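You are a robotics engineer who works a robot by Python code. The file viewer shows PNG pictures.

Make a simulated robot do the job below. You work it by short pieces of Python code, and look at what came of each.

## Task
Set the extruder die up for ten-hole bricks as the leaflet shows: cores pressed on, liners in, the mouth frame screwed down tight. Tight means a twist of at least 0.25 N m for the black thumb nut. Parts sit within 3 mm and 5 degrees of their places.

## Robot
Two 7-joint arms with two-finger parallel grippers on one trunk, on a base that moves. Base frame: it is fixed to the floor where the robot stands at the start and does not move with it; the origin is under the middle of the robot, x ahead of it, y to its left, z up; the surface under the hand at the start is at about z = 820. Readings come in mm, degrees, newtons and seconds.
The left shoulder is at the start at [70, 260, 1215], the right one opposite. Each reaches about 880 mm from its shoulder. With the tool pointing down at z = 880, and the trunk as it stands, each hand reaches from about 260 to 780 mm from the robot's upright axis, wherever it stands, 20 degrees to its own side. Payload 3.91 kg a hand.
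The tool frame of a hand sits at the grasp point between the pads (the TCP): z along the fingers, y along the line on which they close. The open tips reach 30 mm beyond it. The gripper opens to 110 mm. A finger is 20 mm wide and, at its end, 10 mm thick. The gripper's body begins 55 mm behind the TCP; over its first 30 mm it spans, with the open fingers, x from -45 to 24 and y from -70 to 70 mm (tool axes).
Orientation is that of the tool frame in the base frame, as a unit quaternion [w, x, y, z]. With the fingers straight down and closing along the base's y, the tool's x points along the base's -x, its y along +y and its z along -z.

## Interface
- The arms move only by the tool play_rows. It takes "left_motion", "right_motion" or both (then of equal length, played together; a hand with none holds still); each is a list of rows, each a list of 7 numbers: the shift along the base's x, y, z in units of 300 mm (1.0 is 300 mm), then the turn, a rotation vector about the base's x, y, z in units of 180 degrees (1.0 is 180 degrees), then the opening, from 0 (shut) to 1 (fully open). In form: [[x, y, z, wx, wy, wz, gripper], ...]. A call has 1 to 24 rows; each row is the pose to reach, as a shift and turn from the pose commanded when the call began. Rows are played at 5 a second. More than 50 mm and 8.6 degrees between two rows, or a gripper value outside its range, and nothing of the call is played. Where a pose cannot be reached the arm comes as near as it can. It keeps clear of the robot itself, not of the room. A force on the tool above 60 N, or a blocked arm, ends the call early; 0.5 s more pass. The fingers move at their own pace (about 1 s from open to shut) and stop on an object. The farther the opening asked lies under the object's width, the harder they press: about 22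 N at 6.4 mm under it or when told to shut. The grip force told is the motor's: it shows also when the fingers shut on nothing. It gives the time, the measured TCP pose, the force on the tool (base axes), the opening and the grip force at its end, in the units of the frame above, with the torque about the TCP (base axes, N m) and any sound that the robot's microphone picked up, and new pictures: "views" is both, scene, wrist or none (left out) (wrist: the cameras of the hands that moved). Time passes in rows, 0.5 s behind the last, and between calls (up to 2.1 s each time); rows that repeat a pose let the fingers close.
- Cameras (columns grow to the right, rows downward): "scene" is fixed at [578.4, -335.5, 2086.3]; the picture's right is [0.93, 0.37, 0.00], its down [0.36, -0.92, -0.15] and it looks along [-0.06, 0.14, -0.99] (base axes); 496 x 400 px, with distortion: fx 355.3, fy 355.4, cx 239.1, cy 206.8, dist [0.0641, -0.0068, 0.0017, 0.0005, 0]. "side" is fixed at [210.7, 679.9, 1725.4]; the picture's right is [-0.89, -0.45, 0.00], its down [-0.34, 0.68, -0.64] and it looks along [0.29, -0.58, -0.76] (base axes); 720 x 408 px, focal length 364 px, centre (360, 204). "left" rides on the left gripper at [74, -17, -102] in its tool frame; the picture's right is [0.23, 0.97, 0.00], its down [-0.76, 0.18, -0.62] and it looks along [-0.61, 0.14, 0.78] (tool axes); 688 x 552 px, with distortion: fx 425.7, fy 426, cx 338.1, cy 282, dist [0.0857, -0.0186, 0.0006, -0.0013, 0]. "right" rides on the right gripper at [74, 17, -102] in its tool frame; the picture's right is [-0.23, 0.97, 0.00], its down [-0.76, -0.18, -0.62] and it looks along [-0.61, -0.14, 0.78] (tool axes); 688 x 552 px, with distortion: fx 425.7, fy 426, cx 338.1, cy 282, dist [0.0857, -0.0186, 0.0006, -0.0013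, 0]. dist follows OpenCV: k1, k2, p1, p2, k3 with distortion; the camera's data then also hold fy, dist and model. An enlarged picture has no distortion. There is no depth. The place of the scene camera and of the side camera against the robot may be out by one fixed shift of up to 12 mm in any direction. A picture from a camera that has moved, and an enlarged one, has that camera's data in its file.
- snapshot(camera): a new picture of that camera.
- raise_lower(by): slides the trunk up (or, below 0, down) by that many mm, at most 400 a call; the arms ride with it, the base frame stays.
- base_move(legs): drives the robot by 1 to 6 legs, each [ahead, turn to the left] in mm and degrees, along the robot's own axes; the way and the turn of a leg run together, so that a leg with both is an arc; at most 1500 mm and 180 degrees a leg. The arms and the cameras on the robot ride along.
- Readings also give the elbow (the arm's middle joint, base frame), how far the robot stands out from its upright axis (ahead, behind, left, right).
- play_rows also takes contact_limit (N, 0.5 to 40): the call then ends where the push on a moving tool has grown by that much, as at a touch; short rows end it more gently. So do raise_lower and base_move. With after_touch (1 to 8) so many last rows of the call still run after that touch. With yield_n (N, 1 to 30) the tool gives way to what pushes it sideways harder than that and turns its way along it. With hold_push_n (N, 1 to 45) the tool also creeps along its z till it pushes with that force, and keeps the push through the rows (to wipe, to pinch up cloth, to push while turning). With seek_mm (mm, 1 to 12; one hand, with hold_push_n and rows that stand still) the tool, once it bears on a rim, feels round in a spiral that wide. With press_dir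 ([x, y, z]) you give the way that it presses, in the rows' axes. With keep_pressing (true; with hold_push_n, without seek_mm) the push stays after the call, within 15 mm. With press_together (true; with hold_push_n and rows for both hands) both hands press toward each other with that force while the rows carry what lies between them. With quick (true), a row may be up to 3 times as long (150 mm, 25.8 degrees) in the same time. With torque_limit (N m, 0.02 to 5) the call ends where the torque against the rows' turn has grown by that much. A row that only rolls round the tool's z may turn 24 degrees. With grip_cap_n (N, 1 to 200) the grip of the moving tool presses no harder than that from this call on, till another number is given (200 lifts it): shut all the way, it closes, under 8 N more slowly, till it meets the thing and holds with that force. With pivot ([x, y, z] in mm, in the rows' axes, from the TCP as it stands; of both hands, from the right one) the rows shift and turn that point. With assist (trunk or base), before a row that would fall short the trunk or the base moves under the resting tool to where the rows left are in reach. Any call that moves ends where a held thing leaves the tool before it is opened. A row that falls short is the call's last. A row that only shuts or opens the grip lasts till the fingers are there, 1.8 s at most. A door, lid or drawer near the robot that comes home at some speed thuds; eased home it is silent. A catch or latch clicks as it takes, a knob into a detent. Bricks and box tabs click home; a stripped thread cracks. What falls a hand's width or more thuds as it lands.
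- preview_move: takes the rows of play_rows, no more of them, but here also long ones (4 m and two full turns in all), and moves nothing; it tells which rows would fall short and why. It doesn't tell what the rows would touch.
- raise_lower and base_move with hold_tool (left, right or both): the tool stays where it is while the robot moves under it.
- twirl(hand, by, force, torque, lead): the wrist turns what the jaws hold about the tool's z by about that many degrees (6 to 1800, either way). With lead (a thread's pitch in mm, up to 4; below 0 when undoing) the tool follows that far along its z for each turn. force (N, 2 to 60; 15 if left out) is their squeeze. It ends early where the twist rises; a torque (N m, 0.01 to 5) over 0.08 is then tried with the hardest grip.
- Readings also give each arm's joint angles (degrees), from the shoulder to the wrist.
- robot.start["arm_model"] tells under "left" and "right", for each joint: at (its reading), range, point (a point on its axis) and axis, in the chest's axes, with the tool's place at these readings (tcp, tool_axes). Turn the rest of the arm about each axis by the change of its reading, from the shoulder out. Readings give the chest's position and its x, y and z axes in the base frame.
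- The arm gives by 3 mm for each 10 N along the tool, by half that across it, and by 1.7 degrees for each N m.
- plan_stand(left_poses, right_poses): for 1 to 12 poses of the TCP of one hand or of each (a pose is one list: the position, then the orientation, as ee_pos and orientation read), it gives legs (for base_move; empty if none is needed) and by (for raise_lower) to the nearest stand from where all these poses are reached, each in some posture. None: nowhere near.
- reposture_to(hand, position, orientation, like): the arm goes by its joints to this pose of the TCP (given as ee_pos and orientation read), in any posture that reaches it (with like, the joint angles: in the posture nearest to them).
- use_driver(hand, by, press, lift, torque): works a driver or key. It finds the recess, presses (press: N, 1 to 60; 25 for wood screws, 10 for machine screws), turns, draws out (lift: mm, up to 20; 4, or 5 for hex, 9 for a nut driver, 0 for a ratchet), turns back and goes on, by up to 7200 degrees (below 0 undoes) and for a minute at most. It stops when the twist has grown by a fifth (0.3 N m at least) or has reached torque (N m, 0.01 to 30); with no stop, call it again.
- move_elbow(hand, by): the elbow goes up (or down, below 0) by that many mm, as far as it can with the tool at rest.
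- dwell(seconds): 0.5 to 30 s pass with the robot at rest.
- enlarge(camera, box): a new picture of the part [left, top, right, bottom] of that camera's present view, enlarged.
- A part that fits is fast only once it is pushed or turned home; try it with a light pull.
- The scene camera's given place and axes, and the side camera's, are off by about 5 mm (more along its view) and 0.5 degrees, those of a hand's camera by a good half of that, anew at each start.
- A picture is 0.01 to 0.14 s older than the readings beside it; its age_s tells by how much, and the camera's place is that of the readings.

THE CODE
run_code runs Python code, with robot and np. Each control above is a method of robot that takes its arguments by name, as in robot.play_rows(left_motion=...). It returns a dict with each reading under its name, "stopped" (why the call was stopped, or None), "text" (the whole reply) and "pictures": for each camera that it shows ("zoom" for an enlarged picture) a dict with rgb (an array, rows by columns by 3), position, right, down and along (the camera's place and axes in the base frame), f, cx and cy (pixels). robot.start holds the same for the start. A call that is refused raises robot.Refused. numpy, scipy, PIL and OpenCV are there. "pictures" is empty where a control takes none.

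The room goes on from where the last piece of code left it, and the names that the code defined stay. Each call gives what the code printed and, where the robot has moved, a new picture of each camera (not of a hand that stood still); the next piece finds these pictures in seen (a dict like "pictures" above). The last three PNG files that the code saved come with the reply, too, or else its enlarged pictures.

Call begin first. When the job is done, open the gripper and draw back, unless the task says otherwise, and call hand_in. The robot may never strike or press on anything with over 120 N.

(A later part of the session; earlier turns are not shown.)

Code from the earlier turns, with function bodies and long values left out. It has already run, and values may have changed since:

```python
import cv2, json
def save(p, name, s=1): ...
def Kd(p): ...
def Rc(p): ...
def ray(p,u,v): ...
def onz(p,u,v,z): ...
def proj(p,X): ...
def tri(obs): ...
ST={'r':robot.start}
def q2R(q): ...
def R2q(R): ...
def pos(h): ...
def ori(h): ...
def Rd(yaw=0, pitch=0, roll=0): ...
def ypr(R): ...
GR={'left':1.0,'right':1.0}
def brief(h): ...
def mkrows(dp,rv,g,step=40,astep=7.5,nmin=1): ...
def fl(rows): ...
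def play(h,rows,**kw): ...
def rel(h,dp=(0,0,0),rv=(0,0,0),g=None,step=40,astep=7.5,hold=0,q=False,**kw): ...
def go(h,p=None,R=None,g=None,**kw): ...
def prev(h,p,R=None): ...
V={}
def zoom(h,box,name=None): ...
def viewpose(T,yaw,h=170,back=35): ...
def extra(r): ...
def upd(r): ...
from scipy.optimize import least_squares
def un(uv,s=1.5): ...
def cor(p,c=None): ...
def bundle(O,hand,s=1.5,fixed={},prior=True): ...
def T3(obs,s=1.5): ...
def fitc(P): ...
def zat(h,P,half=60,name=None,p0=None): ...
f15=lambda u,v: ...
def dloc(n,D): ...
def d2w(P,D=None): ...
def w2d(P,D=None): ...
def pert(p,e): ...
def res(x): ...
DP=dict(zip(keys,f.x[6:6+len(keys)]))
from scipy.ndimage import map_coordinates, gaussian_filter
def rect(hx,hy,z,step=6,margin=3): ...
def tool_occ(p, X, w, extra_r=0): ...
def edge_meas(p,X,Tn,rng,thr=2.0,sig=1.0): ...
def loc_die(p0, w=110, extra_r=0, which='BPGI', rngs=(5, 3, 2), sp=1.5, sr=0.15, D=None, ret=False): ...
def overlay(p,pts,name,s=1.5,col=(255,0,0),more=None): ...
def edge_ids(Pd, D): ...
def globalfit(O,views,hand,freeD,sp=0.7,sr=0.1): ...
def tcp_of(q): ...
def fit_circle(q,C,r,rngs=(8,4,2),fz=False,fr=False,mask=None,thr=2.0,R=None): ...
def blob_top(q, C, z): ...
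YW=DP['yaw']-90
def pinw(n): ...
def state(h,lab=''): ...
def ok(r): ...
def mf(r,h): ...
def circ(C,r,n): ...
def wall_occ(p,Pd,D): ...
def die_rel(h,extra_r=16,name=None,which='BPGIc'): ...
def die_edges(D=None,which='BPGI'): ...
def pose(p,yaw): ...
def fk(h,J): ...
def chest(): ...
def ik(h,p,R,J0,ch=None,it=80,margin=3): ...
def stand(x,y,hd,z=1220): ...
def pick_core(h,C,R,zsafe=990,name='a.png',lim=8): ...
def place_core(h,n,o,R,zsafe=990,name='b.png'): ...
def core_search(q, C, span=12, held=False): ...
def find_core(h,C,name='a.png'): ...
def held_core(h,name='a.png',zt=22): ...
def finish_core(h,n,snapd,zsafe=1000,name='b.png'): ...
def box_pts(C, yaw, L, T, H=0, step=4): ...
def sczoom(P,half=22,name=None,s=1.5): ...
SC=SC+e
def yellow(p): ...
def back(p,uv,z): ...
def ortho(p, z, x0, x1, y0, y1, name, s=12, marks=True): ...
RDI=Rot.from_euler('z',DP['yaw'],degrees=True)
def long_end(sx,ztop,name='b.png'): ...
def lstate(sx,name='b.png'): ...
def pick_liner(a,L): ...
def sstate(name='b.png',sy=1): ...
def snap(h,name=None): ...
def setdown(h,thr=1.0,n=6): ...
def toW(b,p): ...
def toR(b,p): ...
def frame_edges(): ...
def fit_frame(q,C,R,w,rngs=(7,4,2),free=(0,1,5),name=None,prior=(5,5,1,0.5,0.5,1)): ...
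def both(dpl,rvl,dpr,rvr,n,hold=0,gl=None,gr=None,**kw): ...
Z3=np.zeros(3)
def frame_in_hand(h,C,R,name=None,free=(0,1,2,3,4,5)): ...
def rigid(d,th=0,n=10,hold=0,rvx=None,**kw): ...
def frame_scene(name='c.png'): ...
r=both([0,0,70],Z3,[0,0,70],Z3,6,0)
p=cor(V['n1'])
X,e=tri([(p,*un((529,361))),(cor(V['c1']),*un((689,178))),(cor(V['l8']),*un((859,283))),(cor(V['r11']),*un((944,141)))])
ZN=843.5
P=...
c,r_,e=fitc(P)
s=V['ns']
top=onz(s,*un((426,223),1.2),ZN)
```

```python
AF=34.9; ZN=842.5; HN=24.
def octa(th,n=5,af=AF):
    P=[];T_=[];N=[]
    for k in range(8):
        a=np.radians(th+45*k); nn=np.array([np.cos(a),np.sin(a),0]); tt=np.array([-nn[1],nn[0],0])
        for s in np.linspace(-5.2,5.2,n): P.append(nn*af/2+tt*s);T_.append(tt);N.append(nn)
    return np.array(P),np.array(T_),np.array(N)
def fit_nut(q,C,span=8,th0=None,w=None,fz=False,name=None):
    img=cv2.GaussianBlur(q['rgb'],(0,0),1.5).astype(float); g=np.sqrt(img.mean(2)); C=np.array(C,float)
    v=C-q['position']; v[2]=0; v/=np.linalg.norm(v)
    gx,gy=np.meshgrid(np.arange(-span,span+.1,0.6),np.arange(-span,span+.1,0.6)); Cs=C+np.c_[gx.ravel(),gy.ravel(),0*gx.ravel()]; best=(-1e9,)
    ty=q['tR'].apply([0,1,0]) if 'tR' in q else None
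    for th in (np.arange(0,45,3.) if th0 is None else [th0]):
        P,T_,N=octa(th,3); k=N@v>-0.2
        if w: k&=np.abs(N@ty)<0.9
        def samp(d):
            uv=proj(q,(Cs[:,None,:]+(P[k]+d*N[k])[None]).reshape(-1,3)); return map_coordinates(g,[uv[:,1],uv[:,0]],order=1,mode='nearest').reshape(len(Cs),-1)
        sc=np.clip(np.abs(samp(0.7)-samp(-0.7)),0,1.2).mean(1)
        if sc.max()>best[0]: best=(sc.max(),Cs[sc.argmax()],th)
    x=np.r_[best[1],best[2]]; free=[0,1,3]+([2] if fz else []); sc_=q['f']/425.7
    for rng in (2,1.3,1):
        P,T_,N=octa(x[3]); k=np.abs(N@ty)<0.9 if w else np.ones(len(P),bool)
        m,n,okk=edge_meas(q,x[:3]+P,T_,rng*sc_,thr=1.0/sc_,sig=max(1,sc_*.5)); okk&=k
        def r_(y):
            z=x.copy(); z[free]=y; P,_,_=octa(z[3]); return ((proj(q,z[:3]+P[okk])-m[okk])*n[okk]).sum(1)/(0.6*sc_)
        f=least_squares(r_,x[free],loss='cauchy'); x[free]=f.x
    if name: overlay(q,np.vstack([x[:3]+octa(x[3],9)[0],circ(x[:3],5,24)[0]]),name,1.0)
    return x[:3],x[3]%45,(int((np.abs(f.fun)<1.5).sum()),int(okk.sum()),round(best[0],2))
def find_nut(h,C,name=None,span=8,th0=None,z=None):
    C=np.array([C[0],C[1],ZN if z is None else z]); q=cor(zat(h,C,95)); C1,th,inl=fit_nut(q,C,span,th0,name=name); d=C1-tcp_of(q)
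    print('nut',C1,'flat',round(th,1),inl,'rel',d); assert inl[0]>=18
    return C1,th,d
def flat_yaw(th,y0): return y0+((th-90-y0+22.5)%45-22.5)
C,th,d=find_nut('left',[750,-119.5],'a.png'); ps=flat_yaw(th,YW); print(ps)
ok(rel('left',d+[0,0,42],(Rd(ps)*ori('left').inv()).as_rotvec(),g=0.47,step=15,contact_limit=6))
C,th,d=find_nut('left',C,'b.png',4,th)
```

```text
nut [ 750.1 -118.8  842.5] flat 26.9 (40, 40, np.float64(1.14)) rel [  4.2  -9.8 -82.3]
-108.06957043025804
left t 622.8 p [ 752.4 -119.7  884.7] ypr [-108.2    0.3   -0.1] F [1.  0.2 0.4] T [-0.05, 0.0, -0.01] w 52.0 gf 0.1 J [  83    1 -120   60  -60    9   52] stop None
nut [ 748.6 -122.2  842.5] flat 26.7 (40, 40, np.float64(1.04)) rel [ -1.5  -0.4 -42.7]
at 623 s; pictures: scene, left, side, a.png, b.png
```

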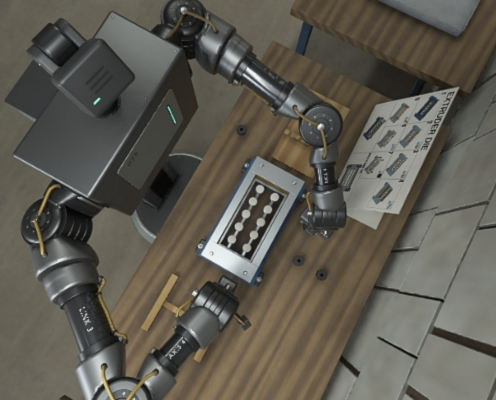

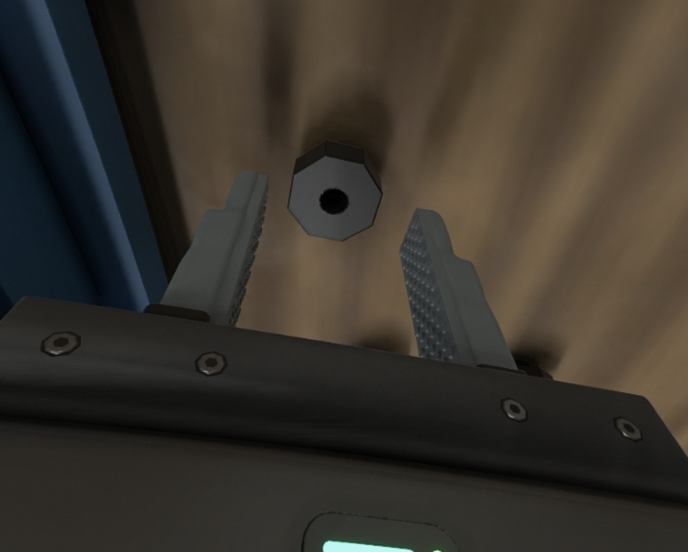

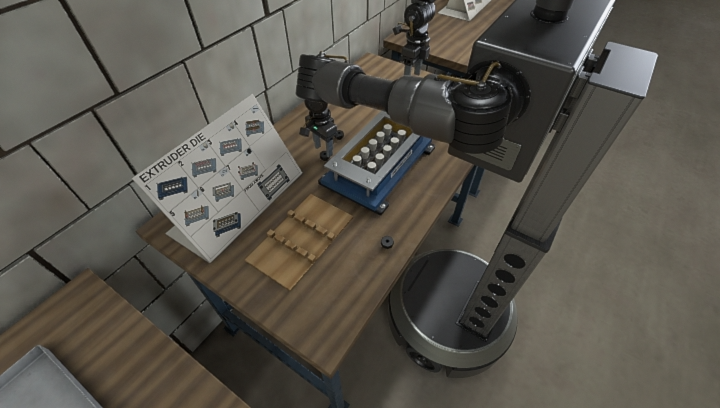

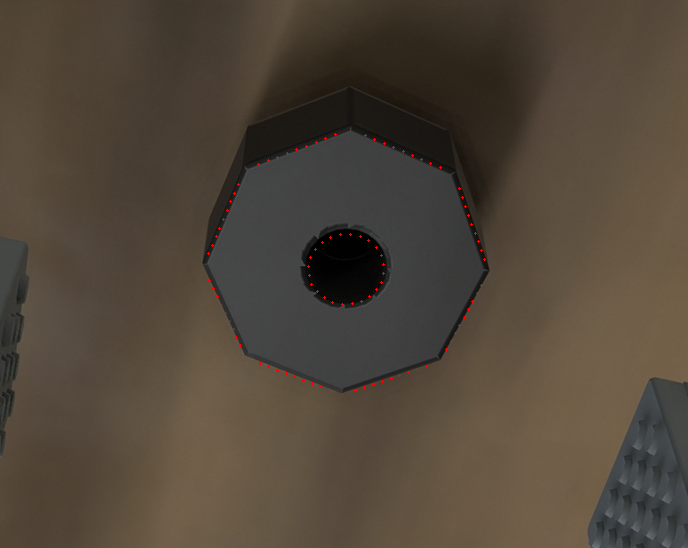

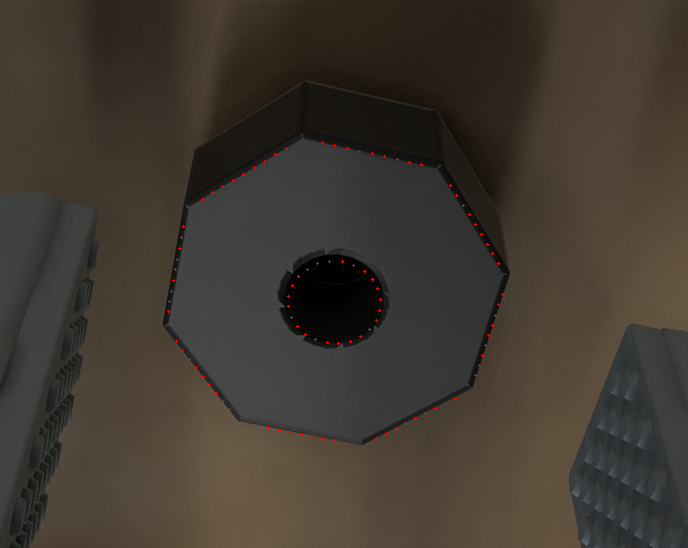

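```python
def held_nut(h,name=None,zt=16.5):
    p=snap(h); q0=cor(p); C=tcp_of(q0)+p['tR'].apply([0,0,zt]); q=cor(zat(h,C,95,p0=p)); t=tcp_of(q); C=t+q['tR'].apply([0,0,zt])
    C1,th,inl=fit_nut(q,C,4,(ypr(q['tR'])[0]+90)%45,w=35)
    C2,r_,inl2,pts=fit_circle(q,C1,5.3,rngs=(2,1.3,1),fr=True,thr=1.0)
    if name: overlay(q,np.vstack([C1+octa(th,9)[0],pts]),name,1.0)
    o1=q['tR'].inv().apply(C1-t); o2=q['tR'].inv().apply(C2-t); print('held nut',np.round(o1,2).tolist(),inl,'hole',np.round(o2,2).tolist(),round(r_,2),inl2)
    return o2 if inl2[0]>30 else o1+[0.35,0,0]
def grab_nut(h,d,name='a.png'):
    ok(rel(h,d*[.85,.85,1]+[0,0,16.5]+ori(h).apply([0.35,0,0]),step=10,contact_limit=6,q=True))
    rel(h,g=0.0,hold=2,q=True); print('width',ST['r'][h+'_width']); assert 31<ST['r'][h+'_width']<36
    rel(h,(0,0,35),step=15)
    return held_nut(h,name)
o=grab_nut('left',d)
```

```text
width 34.3
left t 626.2 p [ 750.1 -120.1  894.1] ypr [-108.2    0.3   -0.1] F [-0.5  0.5 -0.2] T [0.0, 0.04, 0.03] w 34.3 gf 22.5 J [  84    2 -119   61  -61    8   52] stop None
held nut [-0.71, 0.37, 16.5] (30, 30, np.float64(1.18)) hole [-0.66, 0.4, 16.5] 5.69 (45, 60)
at 626 s; pictures: scene, left, side, a.png
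```

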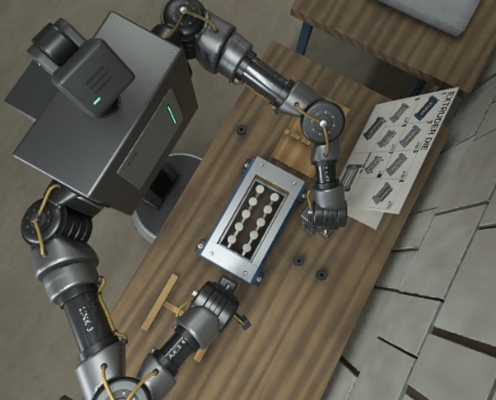

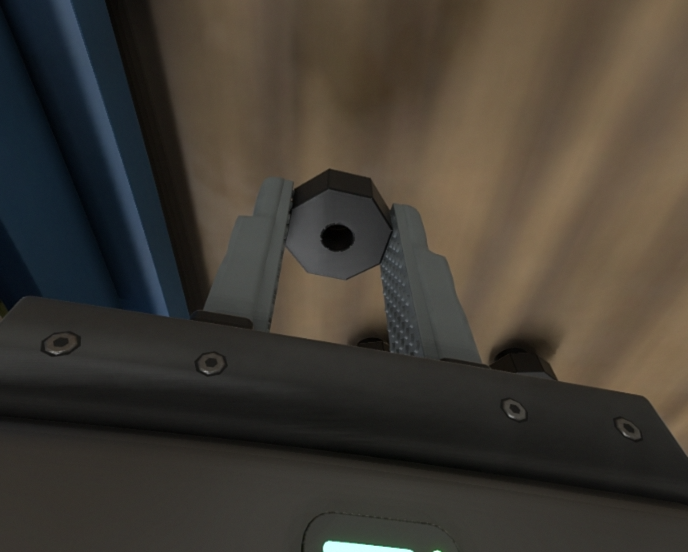

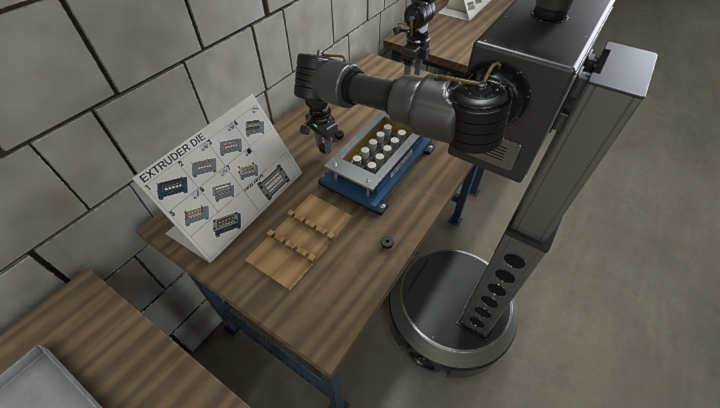

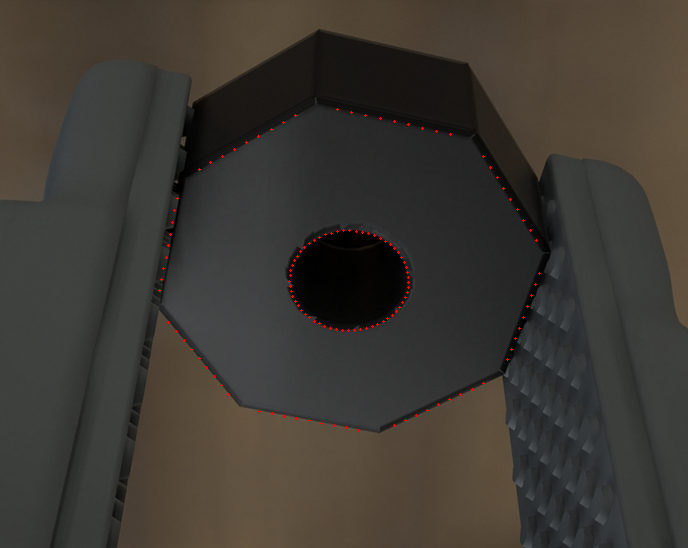

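```python
ZF=923.3
def frame_now(name=None):
    z=pert(sczoom(d2w([0,0,ZF]),66),SC)
    c,r_,inl=fit_frame(z,d2w([0,0,ZF]),RDI,0,rngs=(4,2,1.5),free=(0,1,5))
    print('scene: frame in die',np.round(w2d(c),2).tolist(),'yaw err',round(r_.as_euler('ZYX',degrees=True)[0]-DP['yaw'],2),inl)
    if name: ortho(z,ZF,-105,105,-205,205,name,s=2.6,marks=False)
    return c,r_
ok(rel('left',(0,0,110),step=25,q=True))
FCs,FRs=frame_now()
def stud(n): return d2w([62.35*(1 if n[0]=='f' else -1),168.9*(1 if n[1]=='l' else -1),DP['Sz']])
def stud_rel(h,n,name=None):
    q=cor(snap(h)); t=tcp_of(q)
    P,T_=frame_edges()
    c,r_,inl=fit_frame(q,FCs,FRs,ST['r'][h+'_width'],free=(0,1,2,5),name=name,prior=(2,2,1,1,1,0.15),rngs=(7,4,2))
    s=c+r_.apply(FRs.inv().apply(stud(n)-FCs)); print('  stud-tcp',s-t,inl,'shift',s-stud(n)); return s-t,q
Ys=-40
P=stud('fl'); R=Rd(Ys)
ok(go('left',[P[0],P[1],1005],R,q=True))
ok(go('left',P-R.apply(o+[0,0,HN])+[0,0,12],R,step=15))
ds,q=stud_rel('left','fl','a.png'); print('stud - nut foot',ds-ori('left').apply(o+[0,0,HN]))
```

```text
scene: frame in die [0.02, 0.17, 923.3] yaw err -0.16 (455, 530)
left t 631.1 p [644.1 -14.9 986.1] ypr [-40.1   0.1  -0.1] F [-0.1 -0.2  0.1] T [0.0, -0.01, 0.0] w 34.3 gf 22.4 J [  94   25 -112  111  -70   -4  142] stop None
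  stud-tcp [  1.1  -0.2 -51.5] (62, 65) shift [-1.4 -0.3 -1.2]
stud - nut foot [  0.3   0.  -11. ]
at 631 s; pictures: scene, left, side, a.png
```

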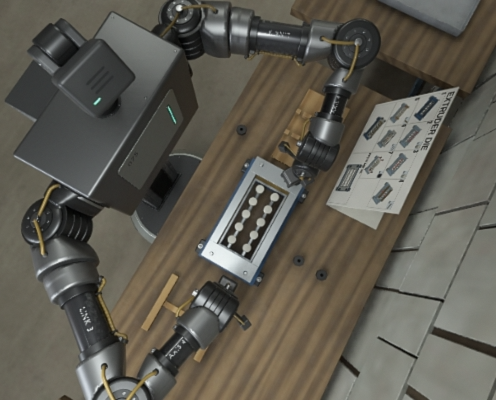

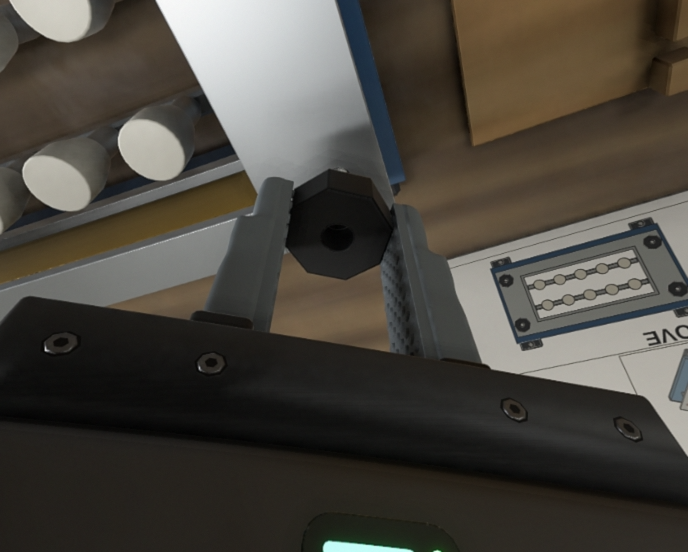

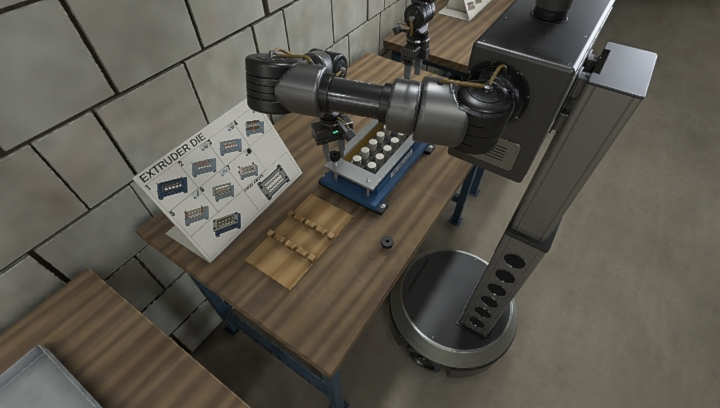

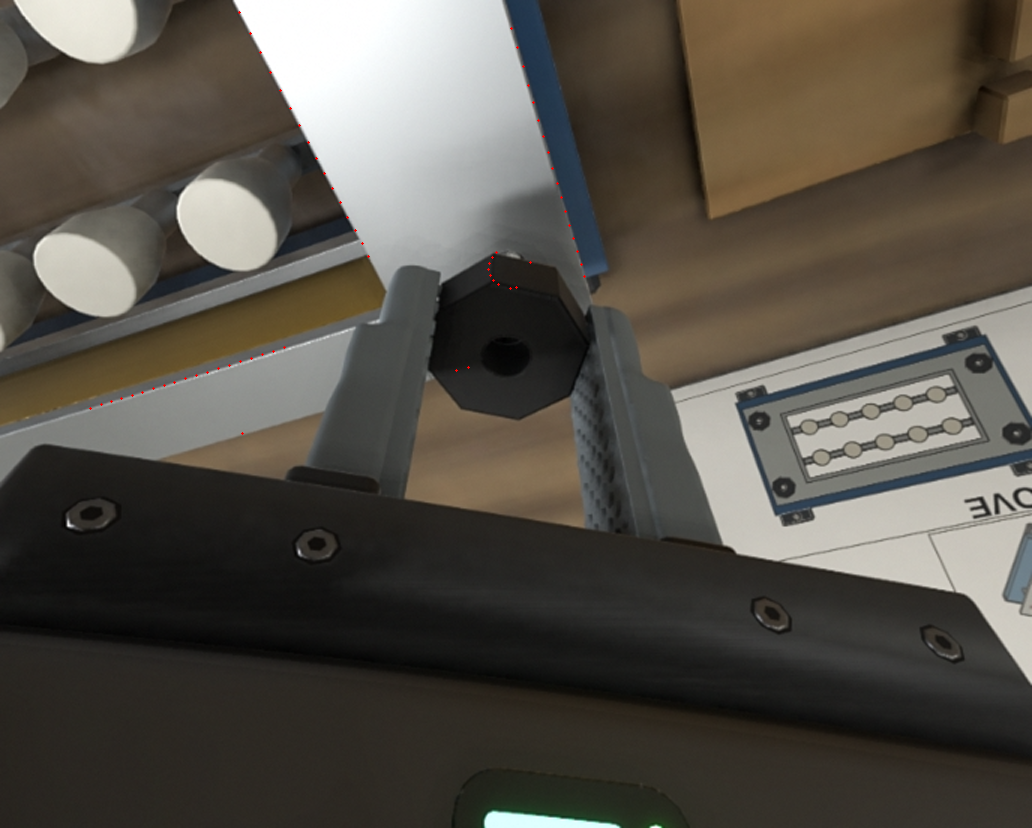

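```python
ok(rel('left',(0.3,0,-7),step=3,q=True))
ds,q=stud_rel('left','fl'); dd=ds-ori('left').apply(o+[0,0,HN]); print(dd)
r=rel('left',(dd[0]*.7,dd[1]*.7,-16),step=1.5,contact_limit=3)
ds,q=stud_rel('left','fl'); dd=ds-ori('left').apply(o+[0,0,HN]); print(dd)
save(zoom('side',[318,142,354,172]),'a.png',1.3)
```

```text
stud-tcp [  0.8  -0.8 -44.8] (54, 58) shift [ 0.3 -0.2 -2.6]
[-0.  -0.5 -4.3]
   ! stopped in row 4 (left hand): the force on the tool changed by as much as was asked; the commanded pose now lies on the row's line, as far along as the tool got
left t 633.3 p [643.8 -15.2 977.6] ypr [-40.1   0.1  -0.1] F [-0.3  0.4  1. ] T [0.0, 0.0, 0.04] w 34.3 gf 21.5 J [  93   25 -112  110  -69   -5  141] stop stopped in row 4 (left hand): the force on the tool changed by as much as was asked; the commanded pose now lies on the row's line, as far along as the tool got
  stud-tcp [  1.9  -0.5 -42. ] (51, 55) shift [-0.1  0.2 -2.2]
[ 1.1 -0.3 -1.5]
at 633 s; pictures: scene, left, side, a.png
```

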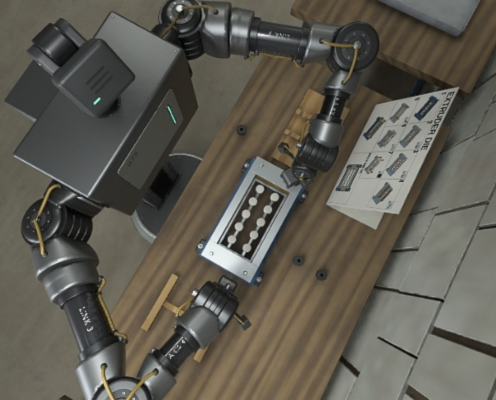

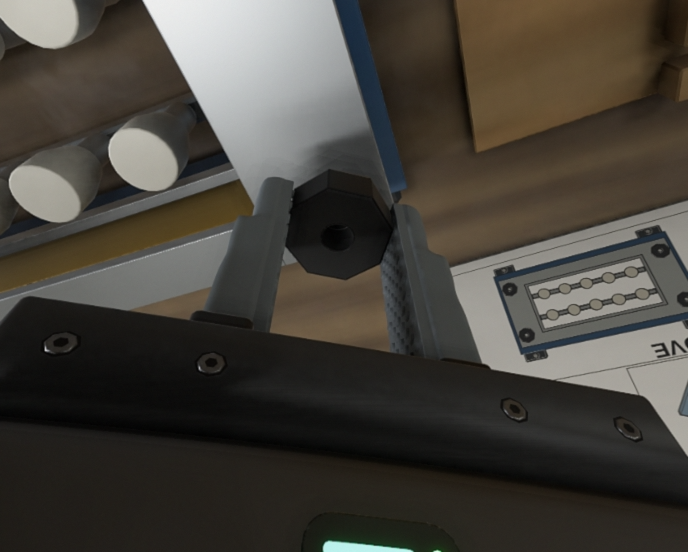

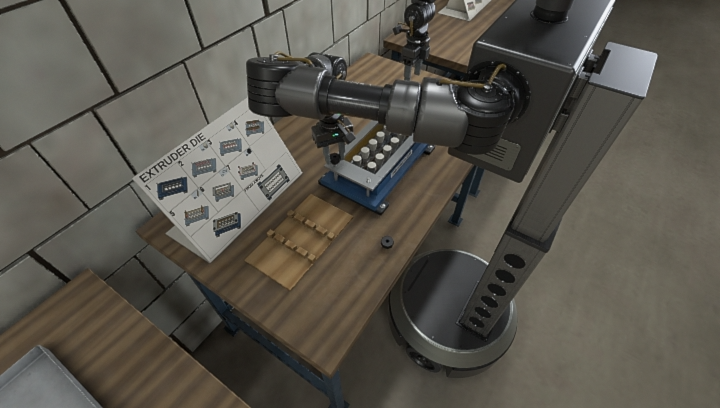

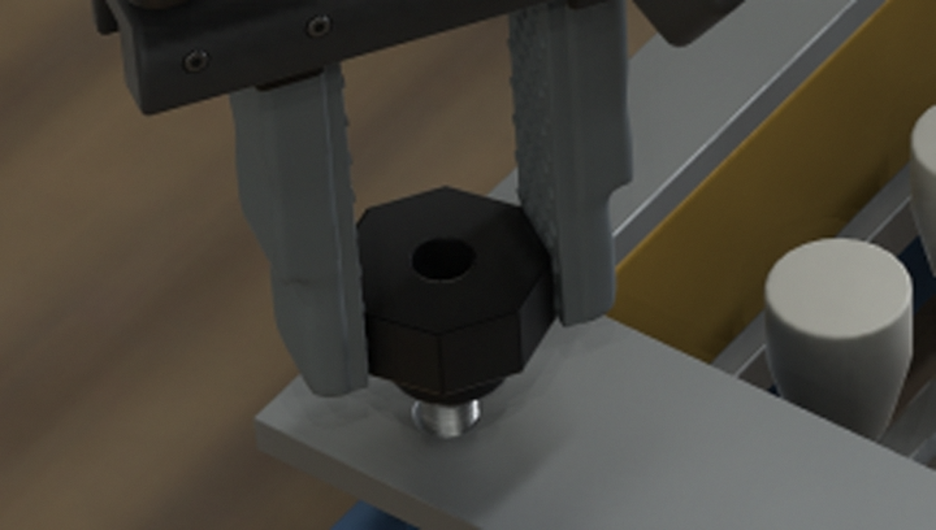

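```python
print(GR)
brief('left'); brief('right')
```

```text
{'left': 0.0, 'right': 0.58}
left t 633.3 p [643.8 -15.2 977.6] ypr [-40.1   0.1  -0.1] F [-0.3  0.4  1. ] T [0.0, 0.0, 0.04] w 34.3 gf 21.5 J [  93   25 -112  110  -69   -5  141] stop stopped in row 4 (left hand): the force on the tool changed by as much as was asked; the commanded pose now lies on the row's line, as far along as the tool got
right t 633.3 p [ 559.6 -427.9 1049.3] ypr [172.9  -0.    0. ] F [0.1 0.2 0.6] T [0.05, 0.0, -0.01] w 63.6 gf 0.1 J [ 106   35 -117  124  -68    2   -5] stop stopped in row 4 (left hand): the force on the tool changed by as much as was asked; the commanded pose now lies on the row's line, as far along as the tool got
at 633 s; pictures: none, as the robot has not moved
```

```python
print(ST['r'].keys())
p=snap('left'); save(p,'a.png',1)
z=zoom('side',[318,142,354,172],'b.png')
d,q=stud_rel('left','fl','c.png')
print(d-ori('left').apply(o+np.array([0,0,HN])))
```

```text
dict_keys(['stopped', 'text', 'time_s', 'left_ee_pos', 'left_orientation', 'left_contact_force', 'left_wrist_torque', 'left_width', 'left_finger_force', 'left_joint angles', 'left_elbow', 'right_ee_pos', 'right_orientation', 'right_contact_force', 'right_wrist_torque', 'right_width', 'right_finger_force', 'right_joint angles', 'right_elbow', 'trunk travel left (down, up)', 'robot x, y, heading', 'stands out', 'chest position', 'chest axes', 'pictures', 'arm_model', "right joints allow a turn about the tool's z of", 'right hand out of reach, approached as far as the arm can', 'left_mean force', 'right_mean force', "left joints allow a turn about the tool's z of", 'left hand out of reach, approached as far as the arm can', 'heard', 'stopped in row 10 (right hand)', 'stopped in row 6 (right hand)', 'stopped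 in row 12 (left hand)', 'stopped in row 4 (left hand)'])
  stud-tcp [  1.9  -0.5 -42. ] (51, 55) shift [-0.1  0.2 -2.2]
[ 1.1 -0.3 -1.5]
at 633 s; pictures: a.png, c.png
```

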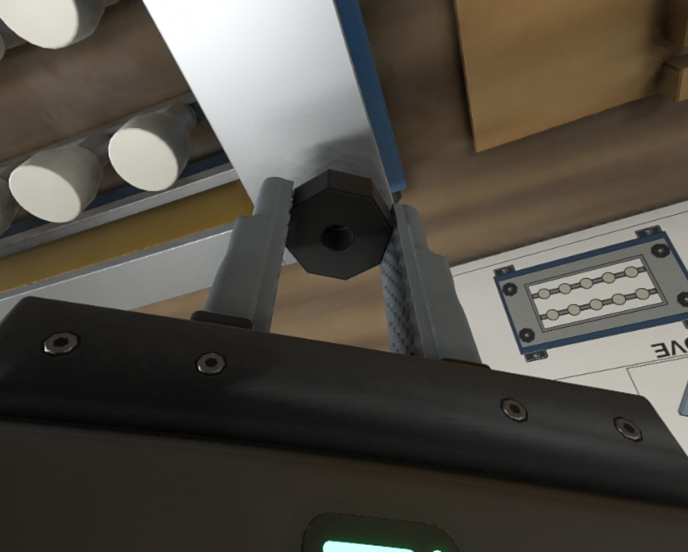

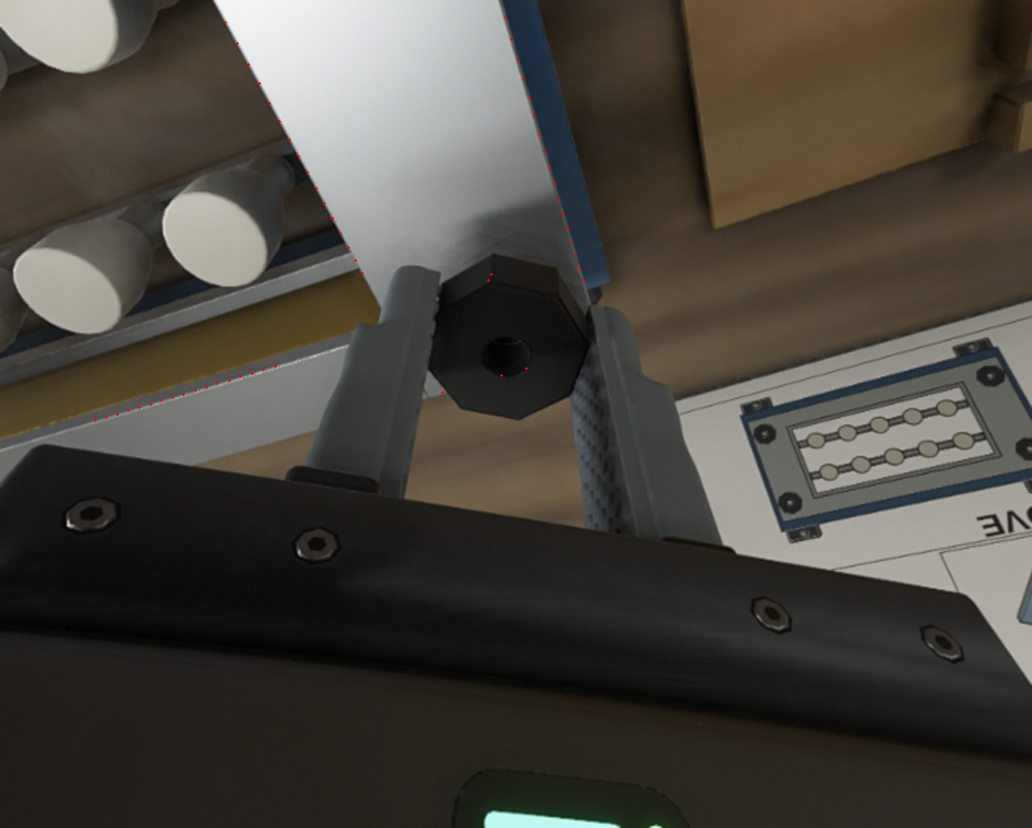

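```python
r=rel('left',(0.8,-0.2,0),hold=3)
print(mf(r,'left'))
r=play('left',[[0,0,0,0,0,0,0.0]]*8,hold_push_n=5)
print(r['text'])
z=zoom('side',[318,142,354,172]); save(z,'b.png',1)
```

```text
left t 634.1 p [644.9 -13.8 977.7] ypr [-40.1   0.1  -0.1] F [-1.3 -0.9 -0.8] T [-0.03, 0.01, 0.05] w 34.3 gf 22.1 J [  93   25 -112  110  -69   -5  141] stop None
[ 0.1  0.  -0.1]
time_s: 635.9
left_ee_pos: [645.1, -16.2, 969.9]
left_orientation: [0.002, 0.343, 0.939, -0.002]
left_contact_force: [0.6, -2.1, 6.2]
left_mean force: [0.4, -1.07, 0.83]
left_wrist_torque: [-0.06, 0.02, 0.01]
left_width: 34.3
left_finger_force: 21.9
left_joint angles: [91.9, 24.6, -112.4, 109.0, -68.6, -5.5, 140.5]
left_elbow: [629.3, 202.4, 1322.0]
right_ee_pos: [559.4, -429.6, 1049.5]
right_orientation: [0.0, 0.998, -0.062, 0.001]
right_contact_force: [0.0, 0.8, 0.6]
right_mean force: [0.22, -0.07, -0.06]
right_wrist_torque: [-0.01, 0.01, -0.01]
right_width: 63.6
right_finger_force: 0.0
right_joint angles: [106.4, 35.4, -116.7, 123.6, -68.5, 1.9, -5.0]
right_elbow: [480.6, -631.5, 1403.8]
left joints allow a turn about the tool's z of: [320.0, -30.0]
trunk travel left (down, up): [-833.0, 107.0]
robot x, y, heading: [156.3, -128.2, -7.4]
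stands out: [539.0, 284.0, 463.0, 534.0]
chest position: [156.4, -129.9, 1322.1]
chest axes: [[0.9914, -0.131, 0.0003], [0.131, 0.9914, 0.0004], [-0.0003, -0.0003, 1.0]]
at 636 s; pictures: scene, left, side, b.png
```

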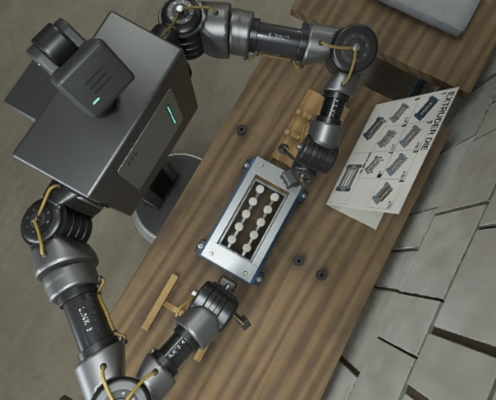

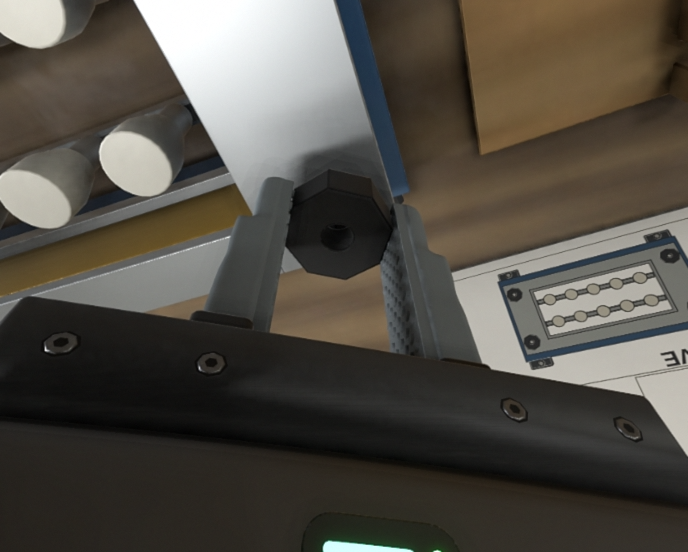

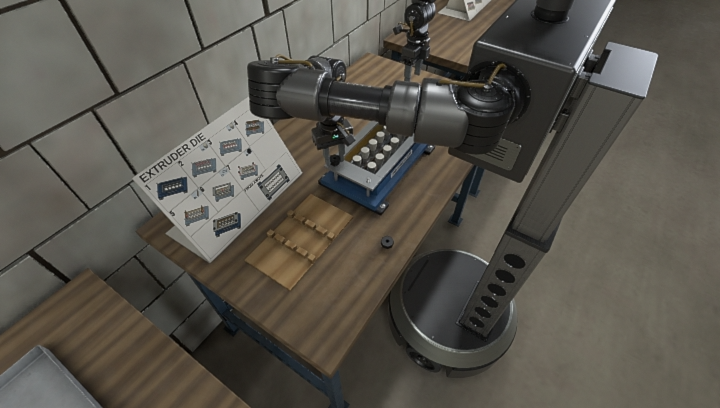

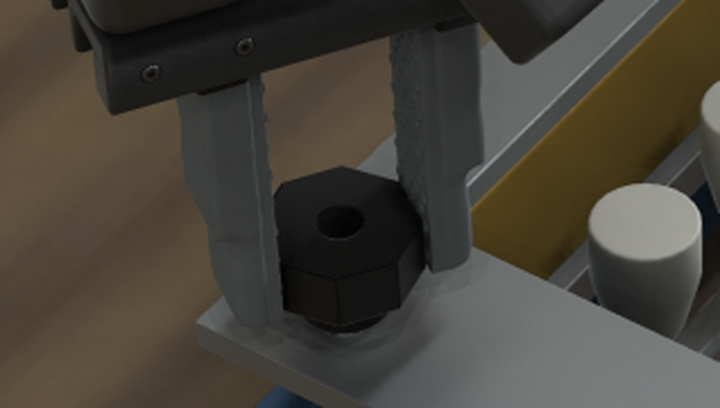

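```python
def turn(h,deg,push=None,tl=None,st=12,piv=None,g=None,hold=0,dz=0,**kw):
    # deg>0: clockwise seen from above; rotation about the vertical
    n=int(np.ceil(abs(deg)/st-1e-6)); assert n+hold<=24
    if g is not None: GR[h]=g
    ax=ori(h).apply([0,0,1])
    rows=[[0,0,dz*i/n/300,*(ax*deg*i/n/180),GR[h]] for i in range(1,n+1)]
    rows+=[rows[-1]]*hold
    if push: kw['hold_push_n']=push
    if tl: kw['torque_limit']=tl
    if piv is not None: kw['pivot']=[float(x) for x in piv]
    r=play(h,rows,**kw); brief(h); print('  heard',r.get('heard'),'meanF',r.get(h+'_mean force'))
    return r
r=turn('left',170,push=4,tl=0.15,st=8.5,piv=ori('left').apply([o[0],o[1],0]))
print(r['text'][:600])
```

```text
left t 640.3 p [646.4 -15.1 969.4] ypr [150.1  -0.3   0.4] F [-0.5 -2.4  5.2] T [-0.01, -0.01, 0.04] w 34.3 gf 21.8 J [  98   22 -122  110  -60   -3  -28] stop None
  heard None meanF None
time_s: 640.3
left_ee_pos: [646.4, -15.1, 969.4]
left_orientation: [0.004, 0.966, -0.258, 0.002]
left_contact_force: [-0.5, -2.4, 5.2]
left_wrist_torque: [-0.01, -0.01, 0.04]
left_width: 34.3
left_finger_force: 21.8
left_joint angles: [97.5, 22.0, -122.2, 109.5, -59.5, -2.8, -27.7]
left_elbow: [634.1, 188.2, 1355.0]
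right_ee_pos: [559.2, -429.8, 1049.6]
right_orientation: [0.0, 0.998, -0.062, 0.001]
right_contact_force: [0.6, 1.0, 0.1]
right_wrist_torque: [-0.01, 0.0, 0.01]
right_width: 63.6
right_finger_force: 0.0
right_joint angles: [106.4, 35.4, -116.7, 123.6, -68.5, 1.9, -5.0]
right_elbow:
at 640 s; pictures: scene, left, side
```

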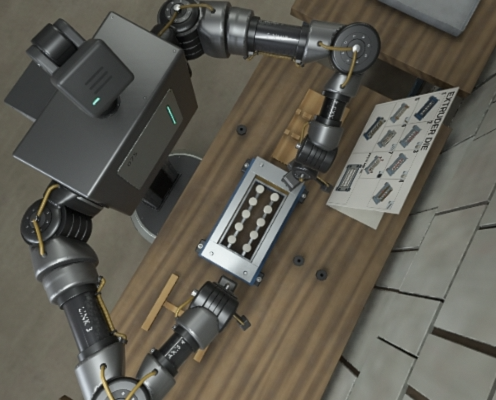

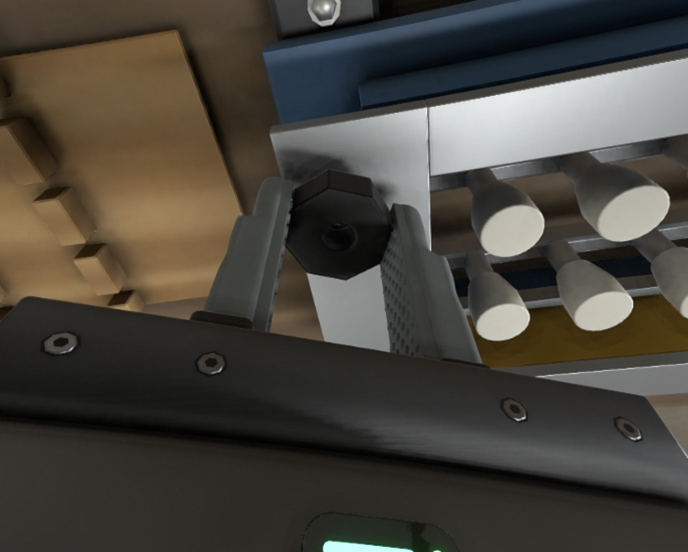

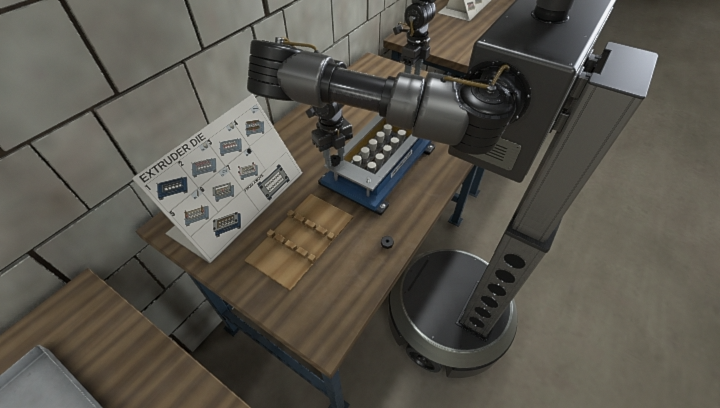

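```python
r=turn('left',125,push=4,tl=0.15,st=8.5,piv=ori('left').apply([o[0],o[1],0]))
r=rel('left',(0,0,4),step=1,contact_limit=7,hold=2); print(mf(r,'left'))
z=zoom('side',[318,142,354,172]); save(z,'b.png',1)
```

```text
left t 643.9 p [645.8 -14.9 967.7] ypr [25.1 -0.3 -0.4] F [-0.7 -1.4  3.3] T [0.15, 0.05, 0.04] w 34.3 gf 22.3 J [ 102   18 -131  110  -50    0 -150] stop None
  heard None meanF None
left t 645.2 p [645.8 -14.8 967.7] ypr [25.  -0.5 -0.5] F [-1.  -1.8 -4.7] T [0.26, 0.07, -0.06] w 34.3 gf 21.8 J [ 101   20 -129  110  -53   -1 -151] stop None
[-0.2 -1.8 -5.2]
at 645 s; pictures: scene, left, side, b.png
```

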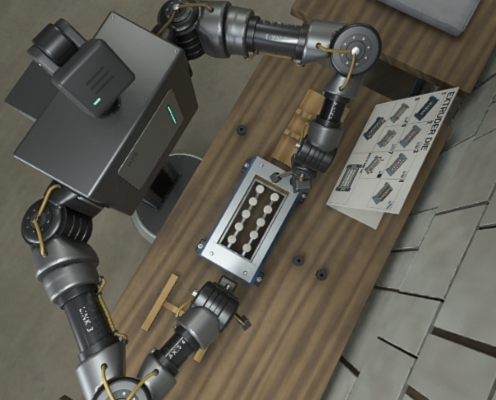

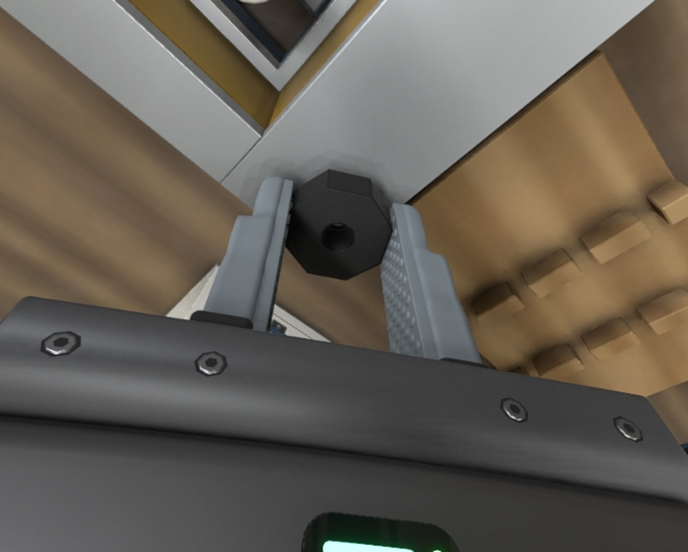

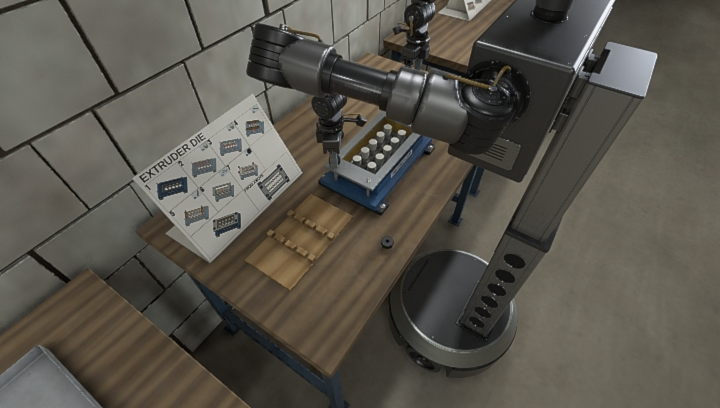

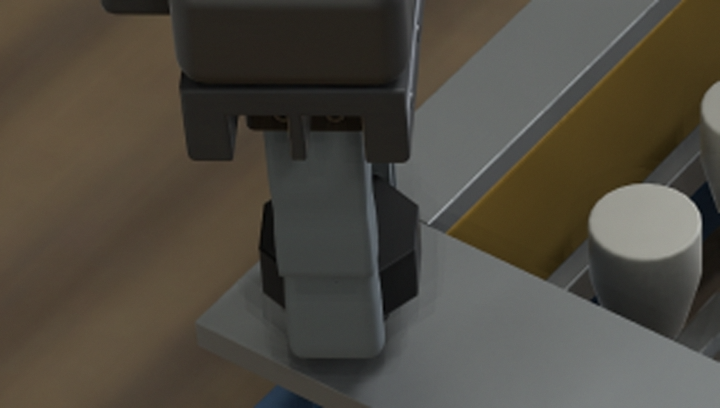

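```python
r=rel('left',(0,0,-2.2),hold=3); print(mf(r,'left'))
r=upd(robot.twirl(hand='left',by=360,force=15,torque=0.08,lead=2)); print(r['text']); brief('left')
```

```text
left t 646.1 p [645.8 -14.8 967.7] ypr [25.  -0.5 -0.5] F [-0.4 -1.6 -3. ] T [0.36, 0.19, 0.01] w 34.3 gf 21.8 J [ 101   20 -129  110  -53   -1 -151] stop None
[-1.5 -0.7 -3. ]
   ! fingers rolled: 360.0
   ! strokes: 3
time_s: 672.4
left_ee_pos: [646.0, -15.7, 966.2]
left_orientation: [-0.004, -0.214, 0.977, -0.006]
left_contact_force: [0.1, -0.4, 0.9]
left_mean force: [-0.03, 0.26, -0.02]
left_wrist_torque: [0.02, 0.0, 0.0]
left_width: 53.9
left_finger_force: 0.0
left_joint angles: [86.1, 26.4, -103.3, 107.7, -75.9, -7.6, -157.1]
left_elbow: [628.3, 213.2, 1290.5]
right_ee_pos: [561.1, -429.2, 1049.0]
right_orientation: [0.0, 0.998, -0.062, 0.0]
right_contact_force: [-0.5, -0.1, 1.0]
right_mean force: [0.03, 0.06, -0.03]
right_wrist_torque: [0.01, 0.03, 0.02]
right_width: 63.6
right_finger_force: 0.0
right_joint angles: [106.5, 35.4, -116.7, 123.6, -68.5, 2.0, -4.9]
right_elbow: [478.7, -634.0, 1399.1]
trunk travel left (down, up): [-833.0, 107.0]
robot x, y, heading: [156.3, -128.2, -7.4]
stands out: [540.0, 284.0, 469.0, 534.0]
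chest position: [156.6, -129.9, 1322.7]
chest axes: [[0.9914, -0.1309, -0.0001], [0.1309, 0.9914, 0.0002], [0.0001, -0.0002, 1.0]]
fingers rolled: 360.0
strokes: 3
left t 672.4 p [646.  -15.7 966.2] ypr [24.7 -0.6 -0.6] F [ 0.1 -0.4  0.9] T [0.02, 0.0, 0.0] w 53.9 gf 0.0 J [  86   26 -103  108  -76   -8 -157] stop None
at 672 s; pictures: scene, left, side
```

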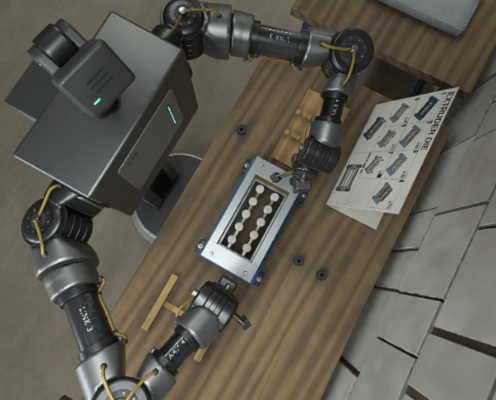

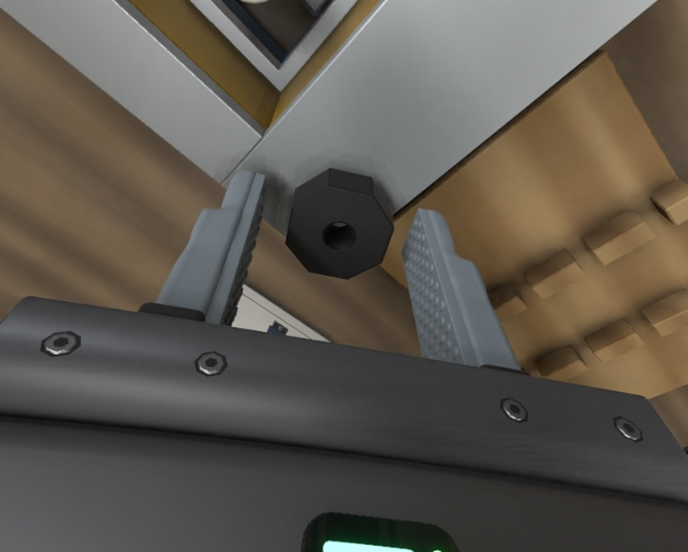

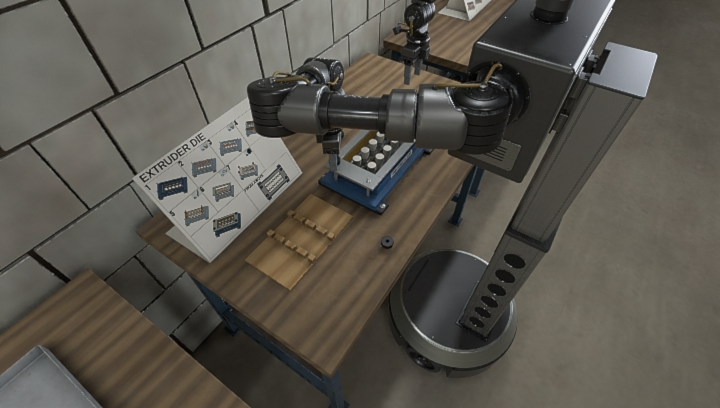

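```python
def tw(h,by,torque=0.08,lead=2,force=15):
    r=upd(robot.twirl(hand=h,by=by,force=force,torque=torque,lead=lead)); GR[h]=r[h+'_width']/110
    t=r['text']; print(t[t.find('fingers rolled'):] if 'fingers rolled' in t else t); brief(h); return r
r=tw('left',900)
z=zoom('side',[318,142,354,172]); save(z,'b.png',1)
```

```text
! fingers rolled: 775.0
   ! strokes: 8
   ! stopped: the twist at the wrist rose to the torque asked for
fingers rolled: 775.0
strokes: 8
stopped: the twist at the wrist rose to the torque asked for
left t 741.9 p [645.6 -15.9 962.2] ypr [-179.2   -0.3    1.3] F [-0.3  0.3  0.2] T [0.02, 0.02, -0.01] w 53.0 gf 0.1 J [ 82  27 -97 107 -80 -11  -2] stop the twist at the wrist rose to the torque asked for
at 742 s; pictures: scene, left, side, b.png
```

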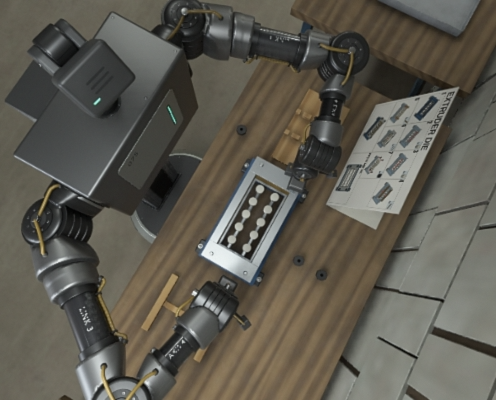

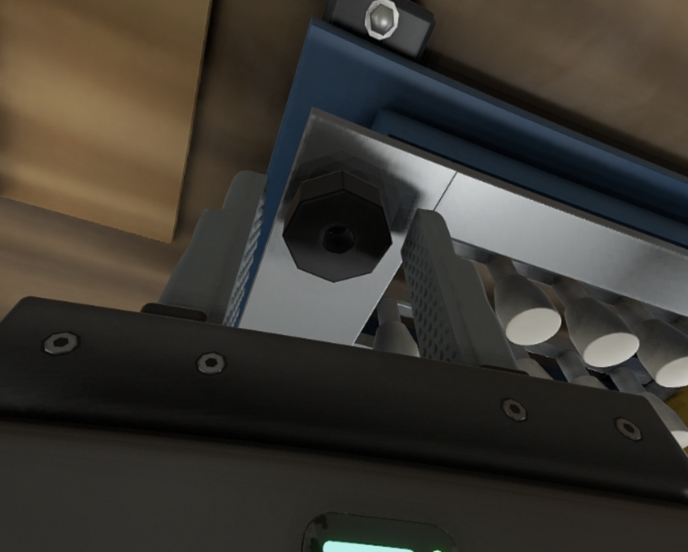

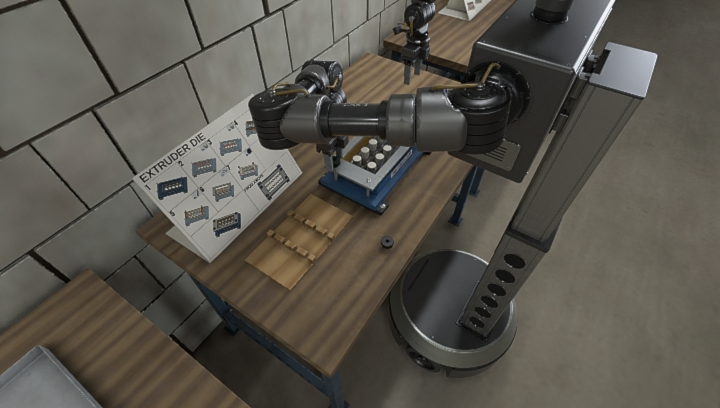

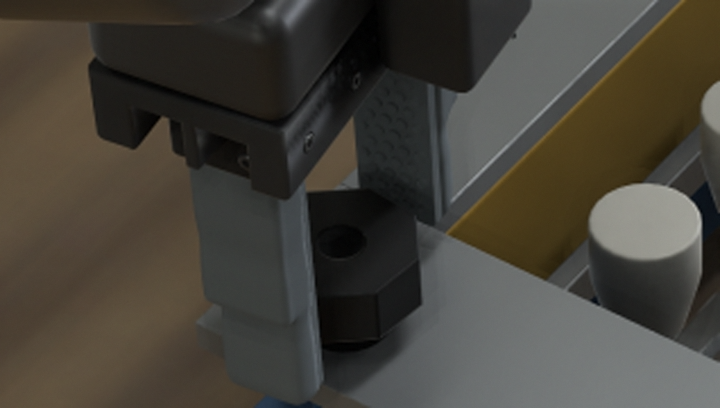

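```python
rel('left',(0,0,70),step=20)
go('left',[600,90,1060],Rd(-150))
prev('right',[755,-250,925],Rd(-150))
prev('right',[848,-262,860],Rd(-170))
```

```text
left t 743.1 p [ 645.8  -15.6 1031.4] ypr [-179.2   -0.5    1.1] F [-0.5  0.5  0.4] T [-0.01, 0.01, -0.02] w 53.0 gf 0.1 J [  98   26 -108  114  -72    0    5] stop None
left t 744.5 p [ 601.1   90.5 1060.8] ypr [-150.3   -0.     0. ] F [ 0.3 -0.3  0.8] T [0.0, 0.02, 0.0] w 53.0 gf 0.0 J [ 109   42 -117  131  -70    2   33] stop None
every row is in reach
right hand would fall short: row 1 (row 1: joint 3 at its end (1 is at the shoulder); short by 61.0 mm and 3.0 degrees; the last pose is in reach with the trunk moved by -100.0 mm; with assist the robot looks for a place from which the rows are in reach)
at 745 s; pictures: scene, left, side
```

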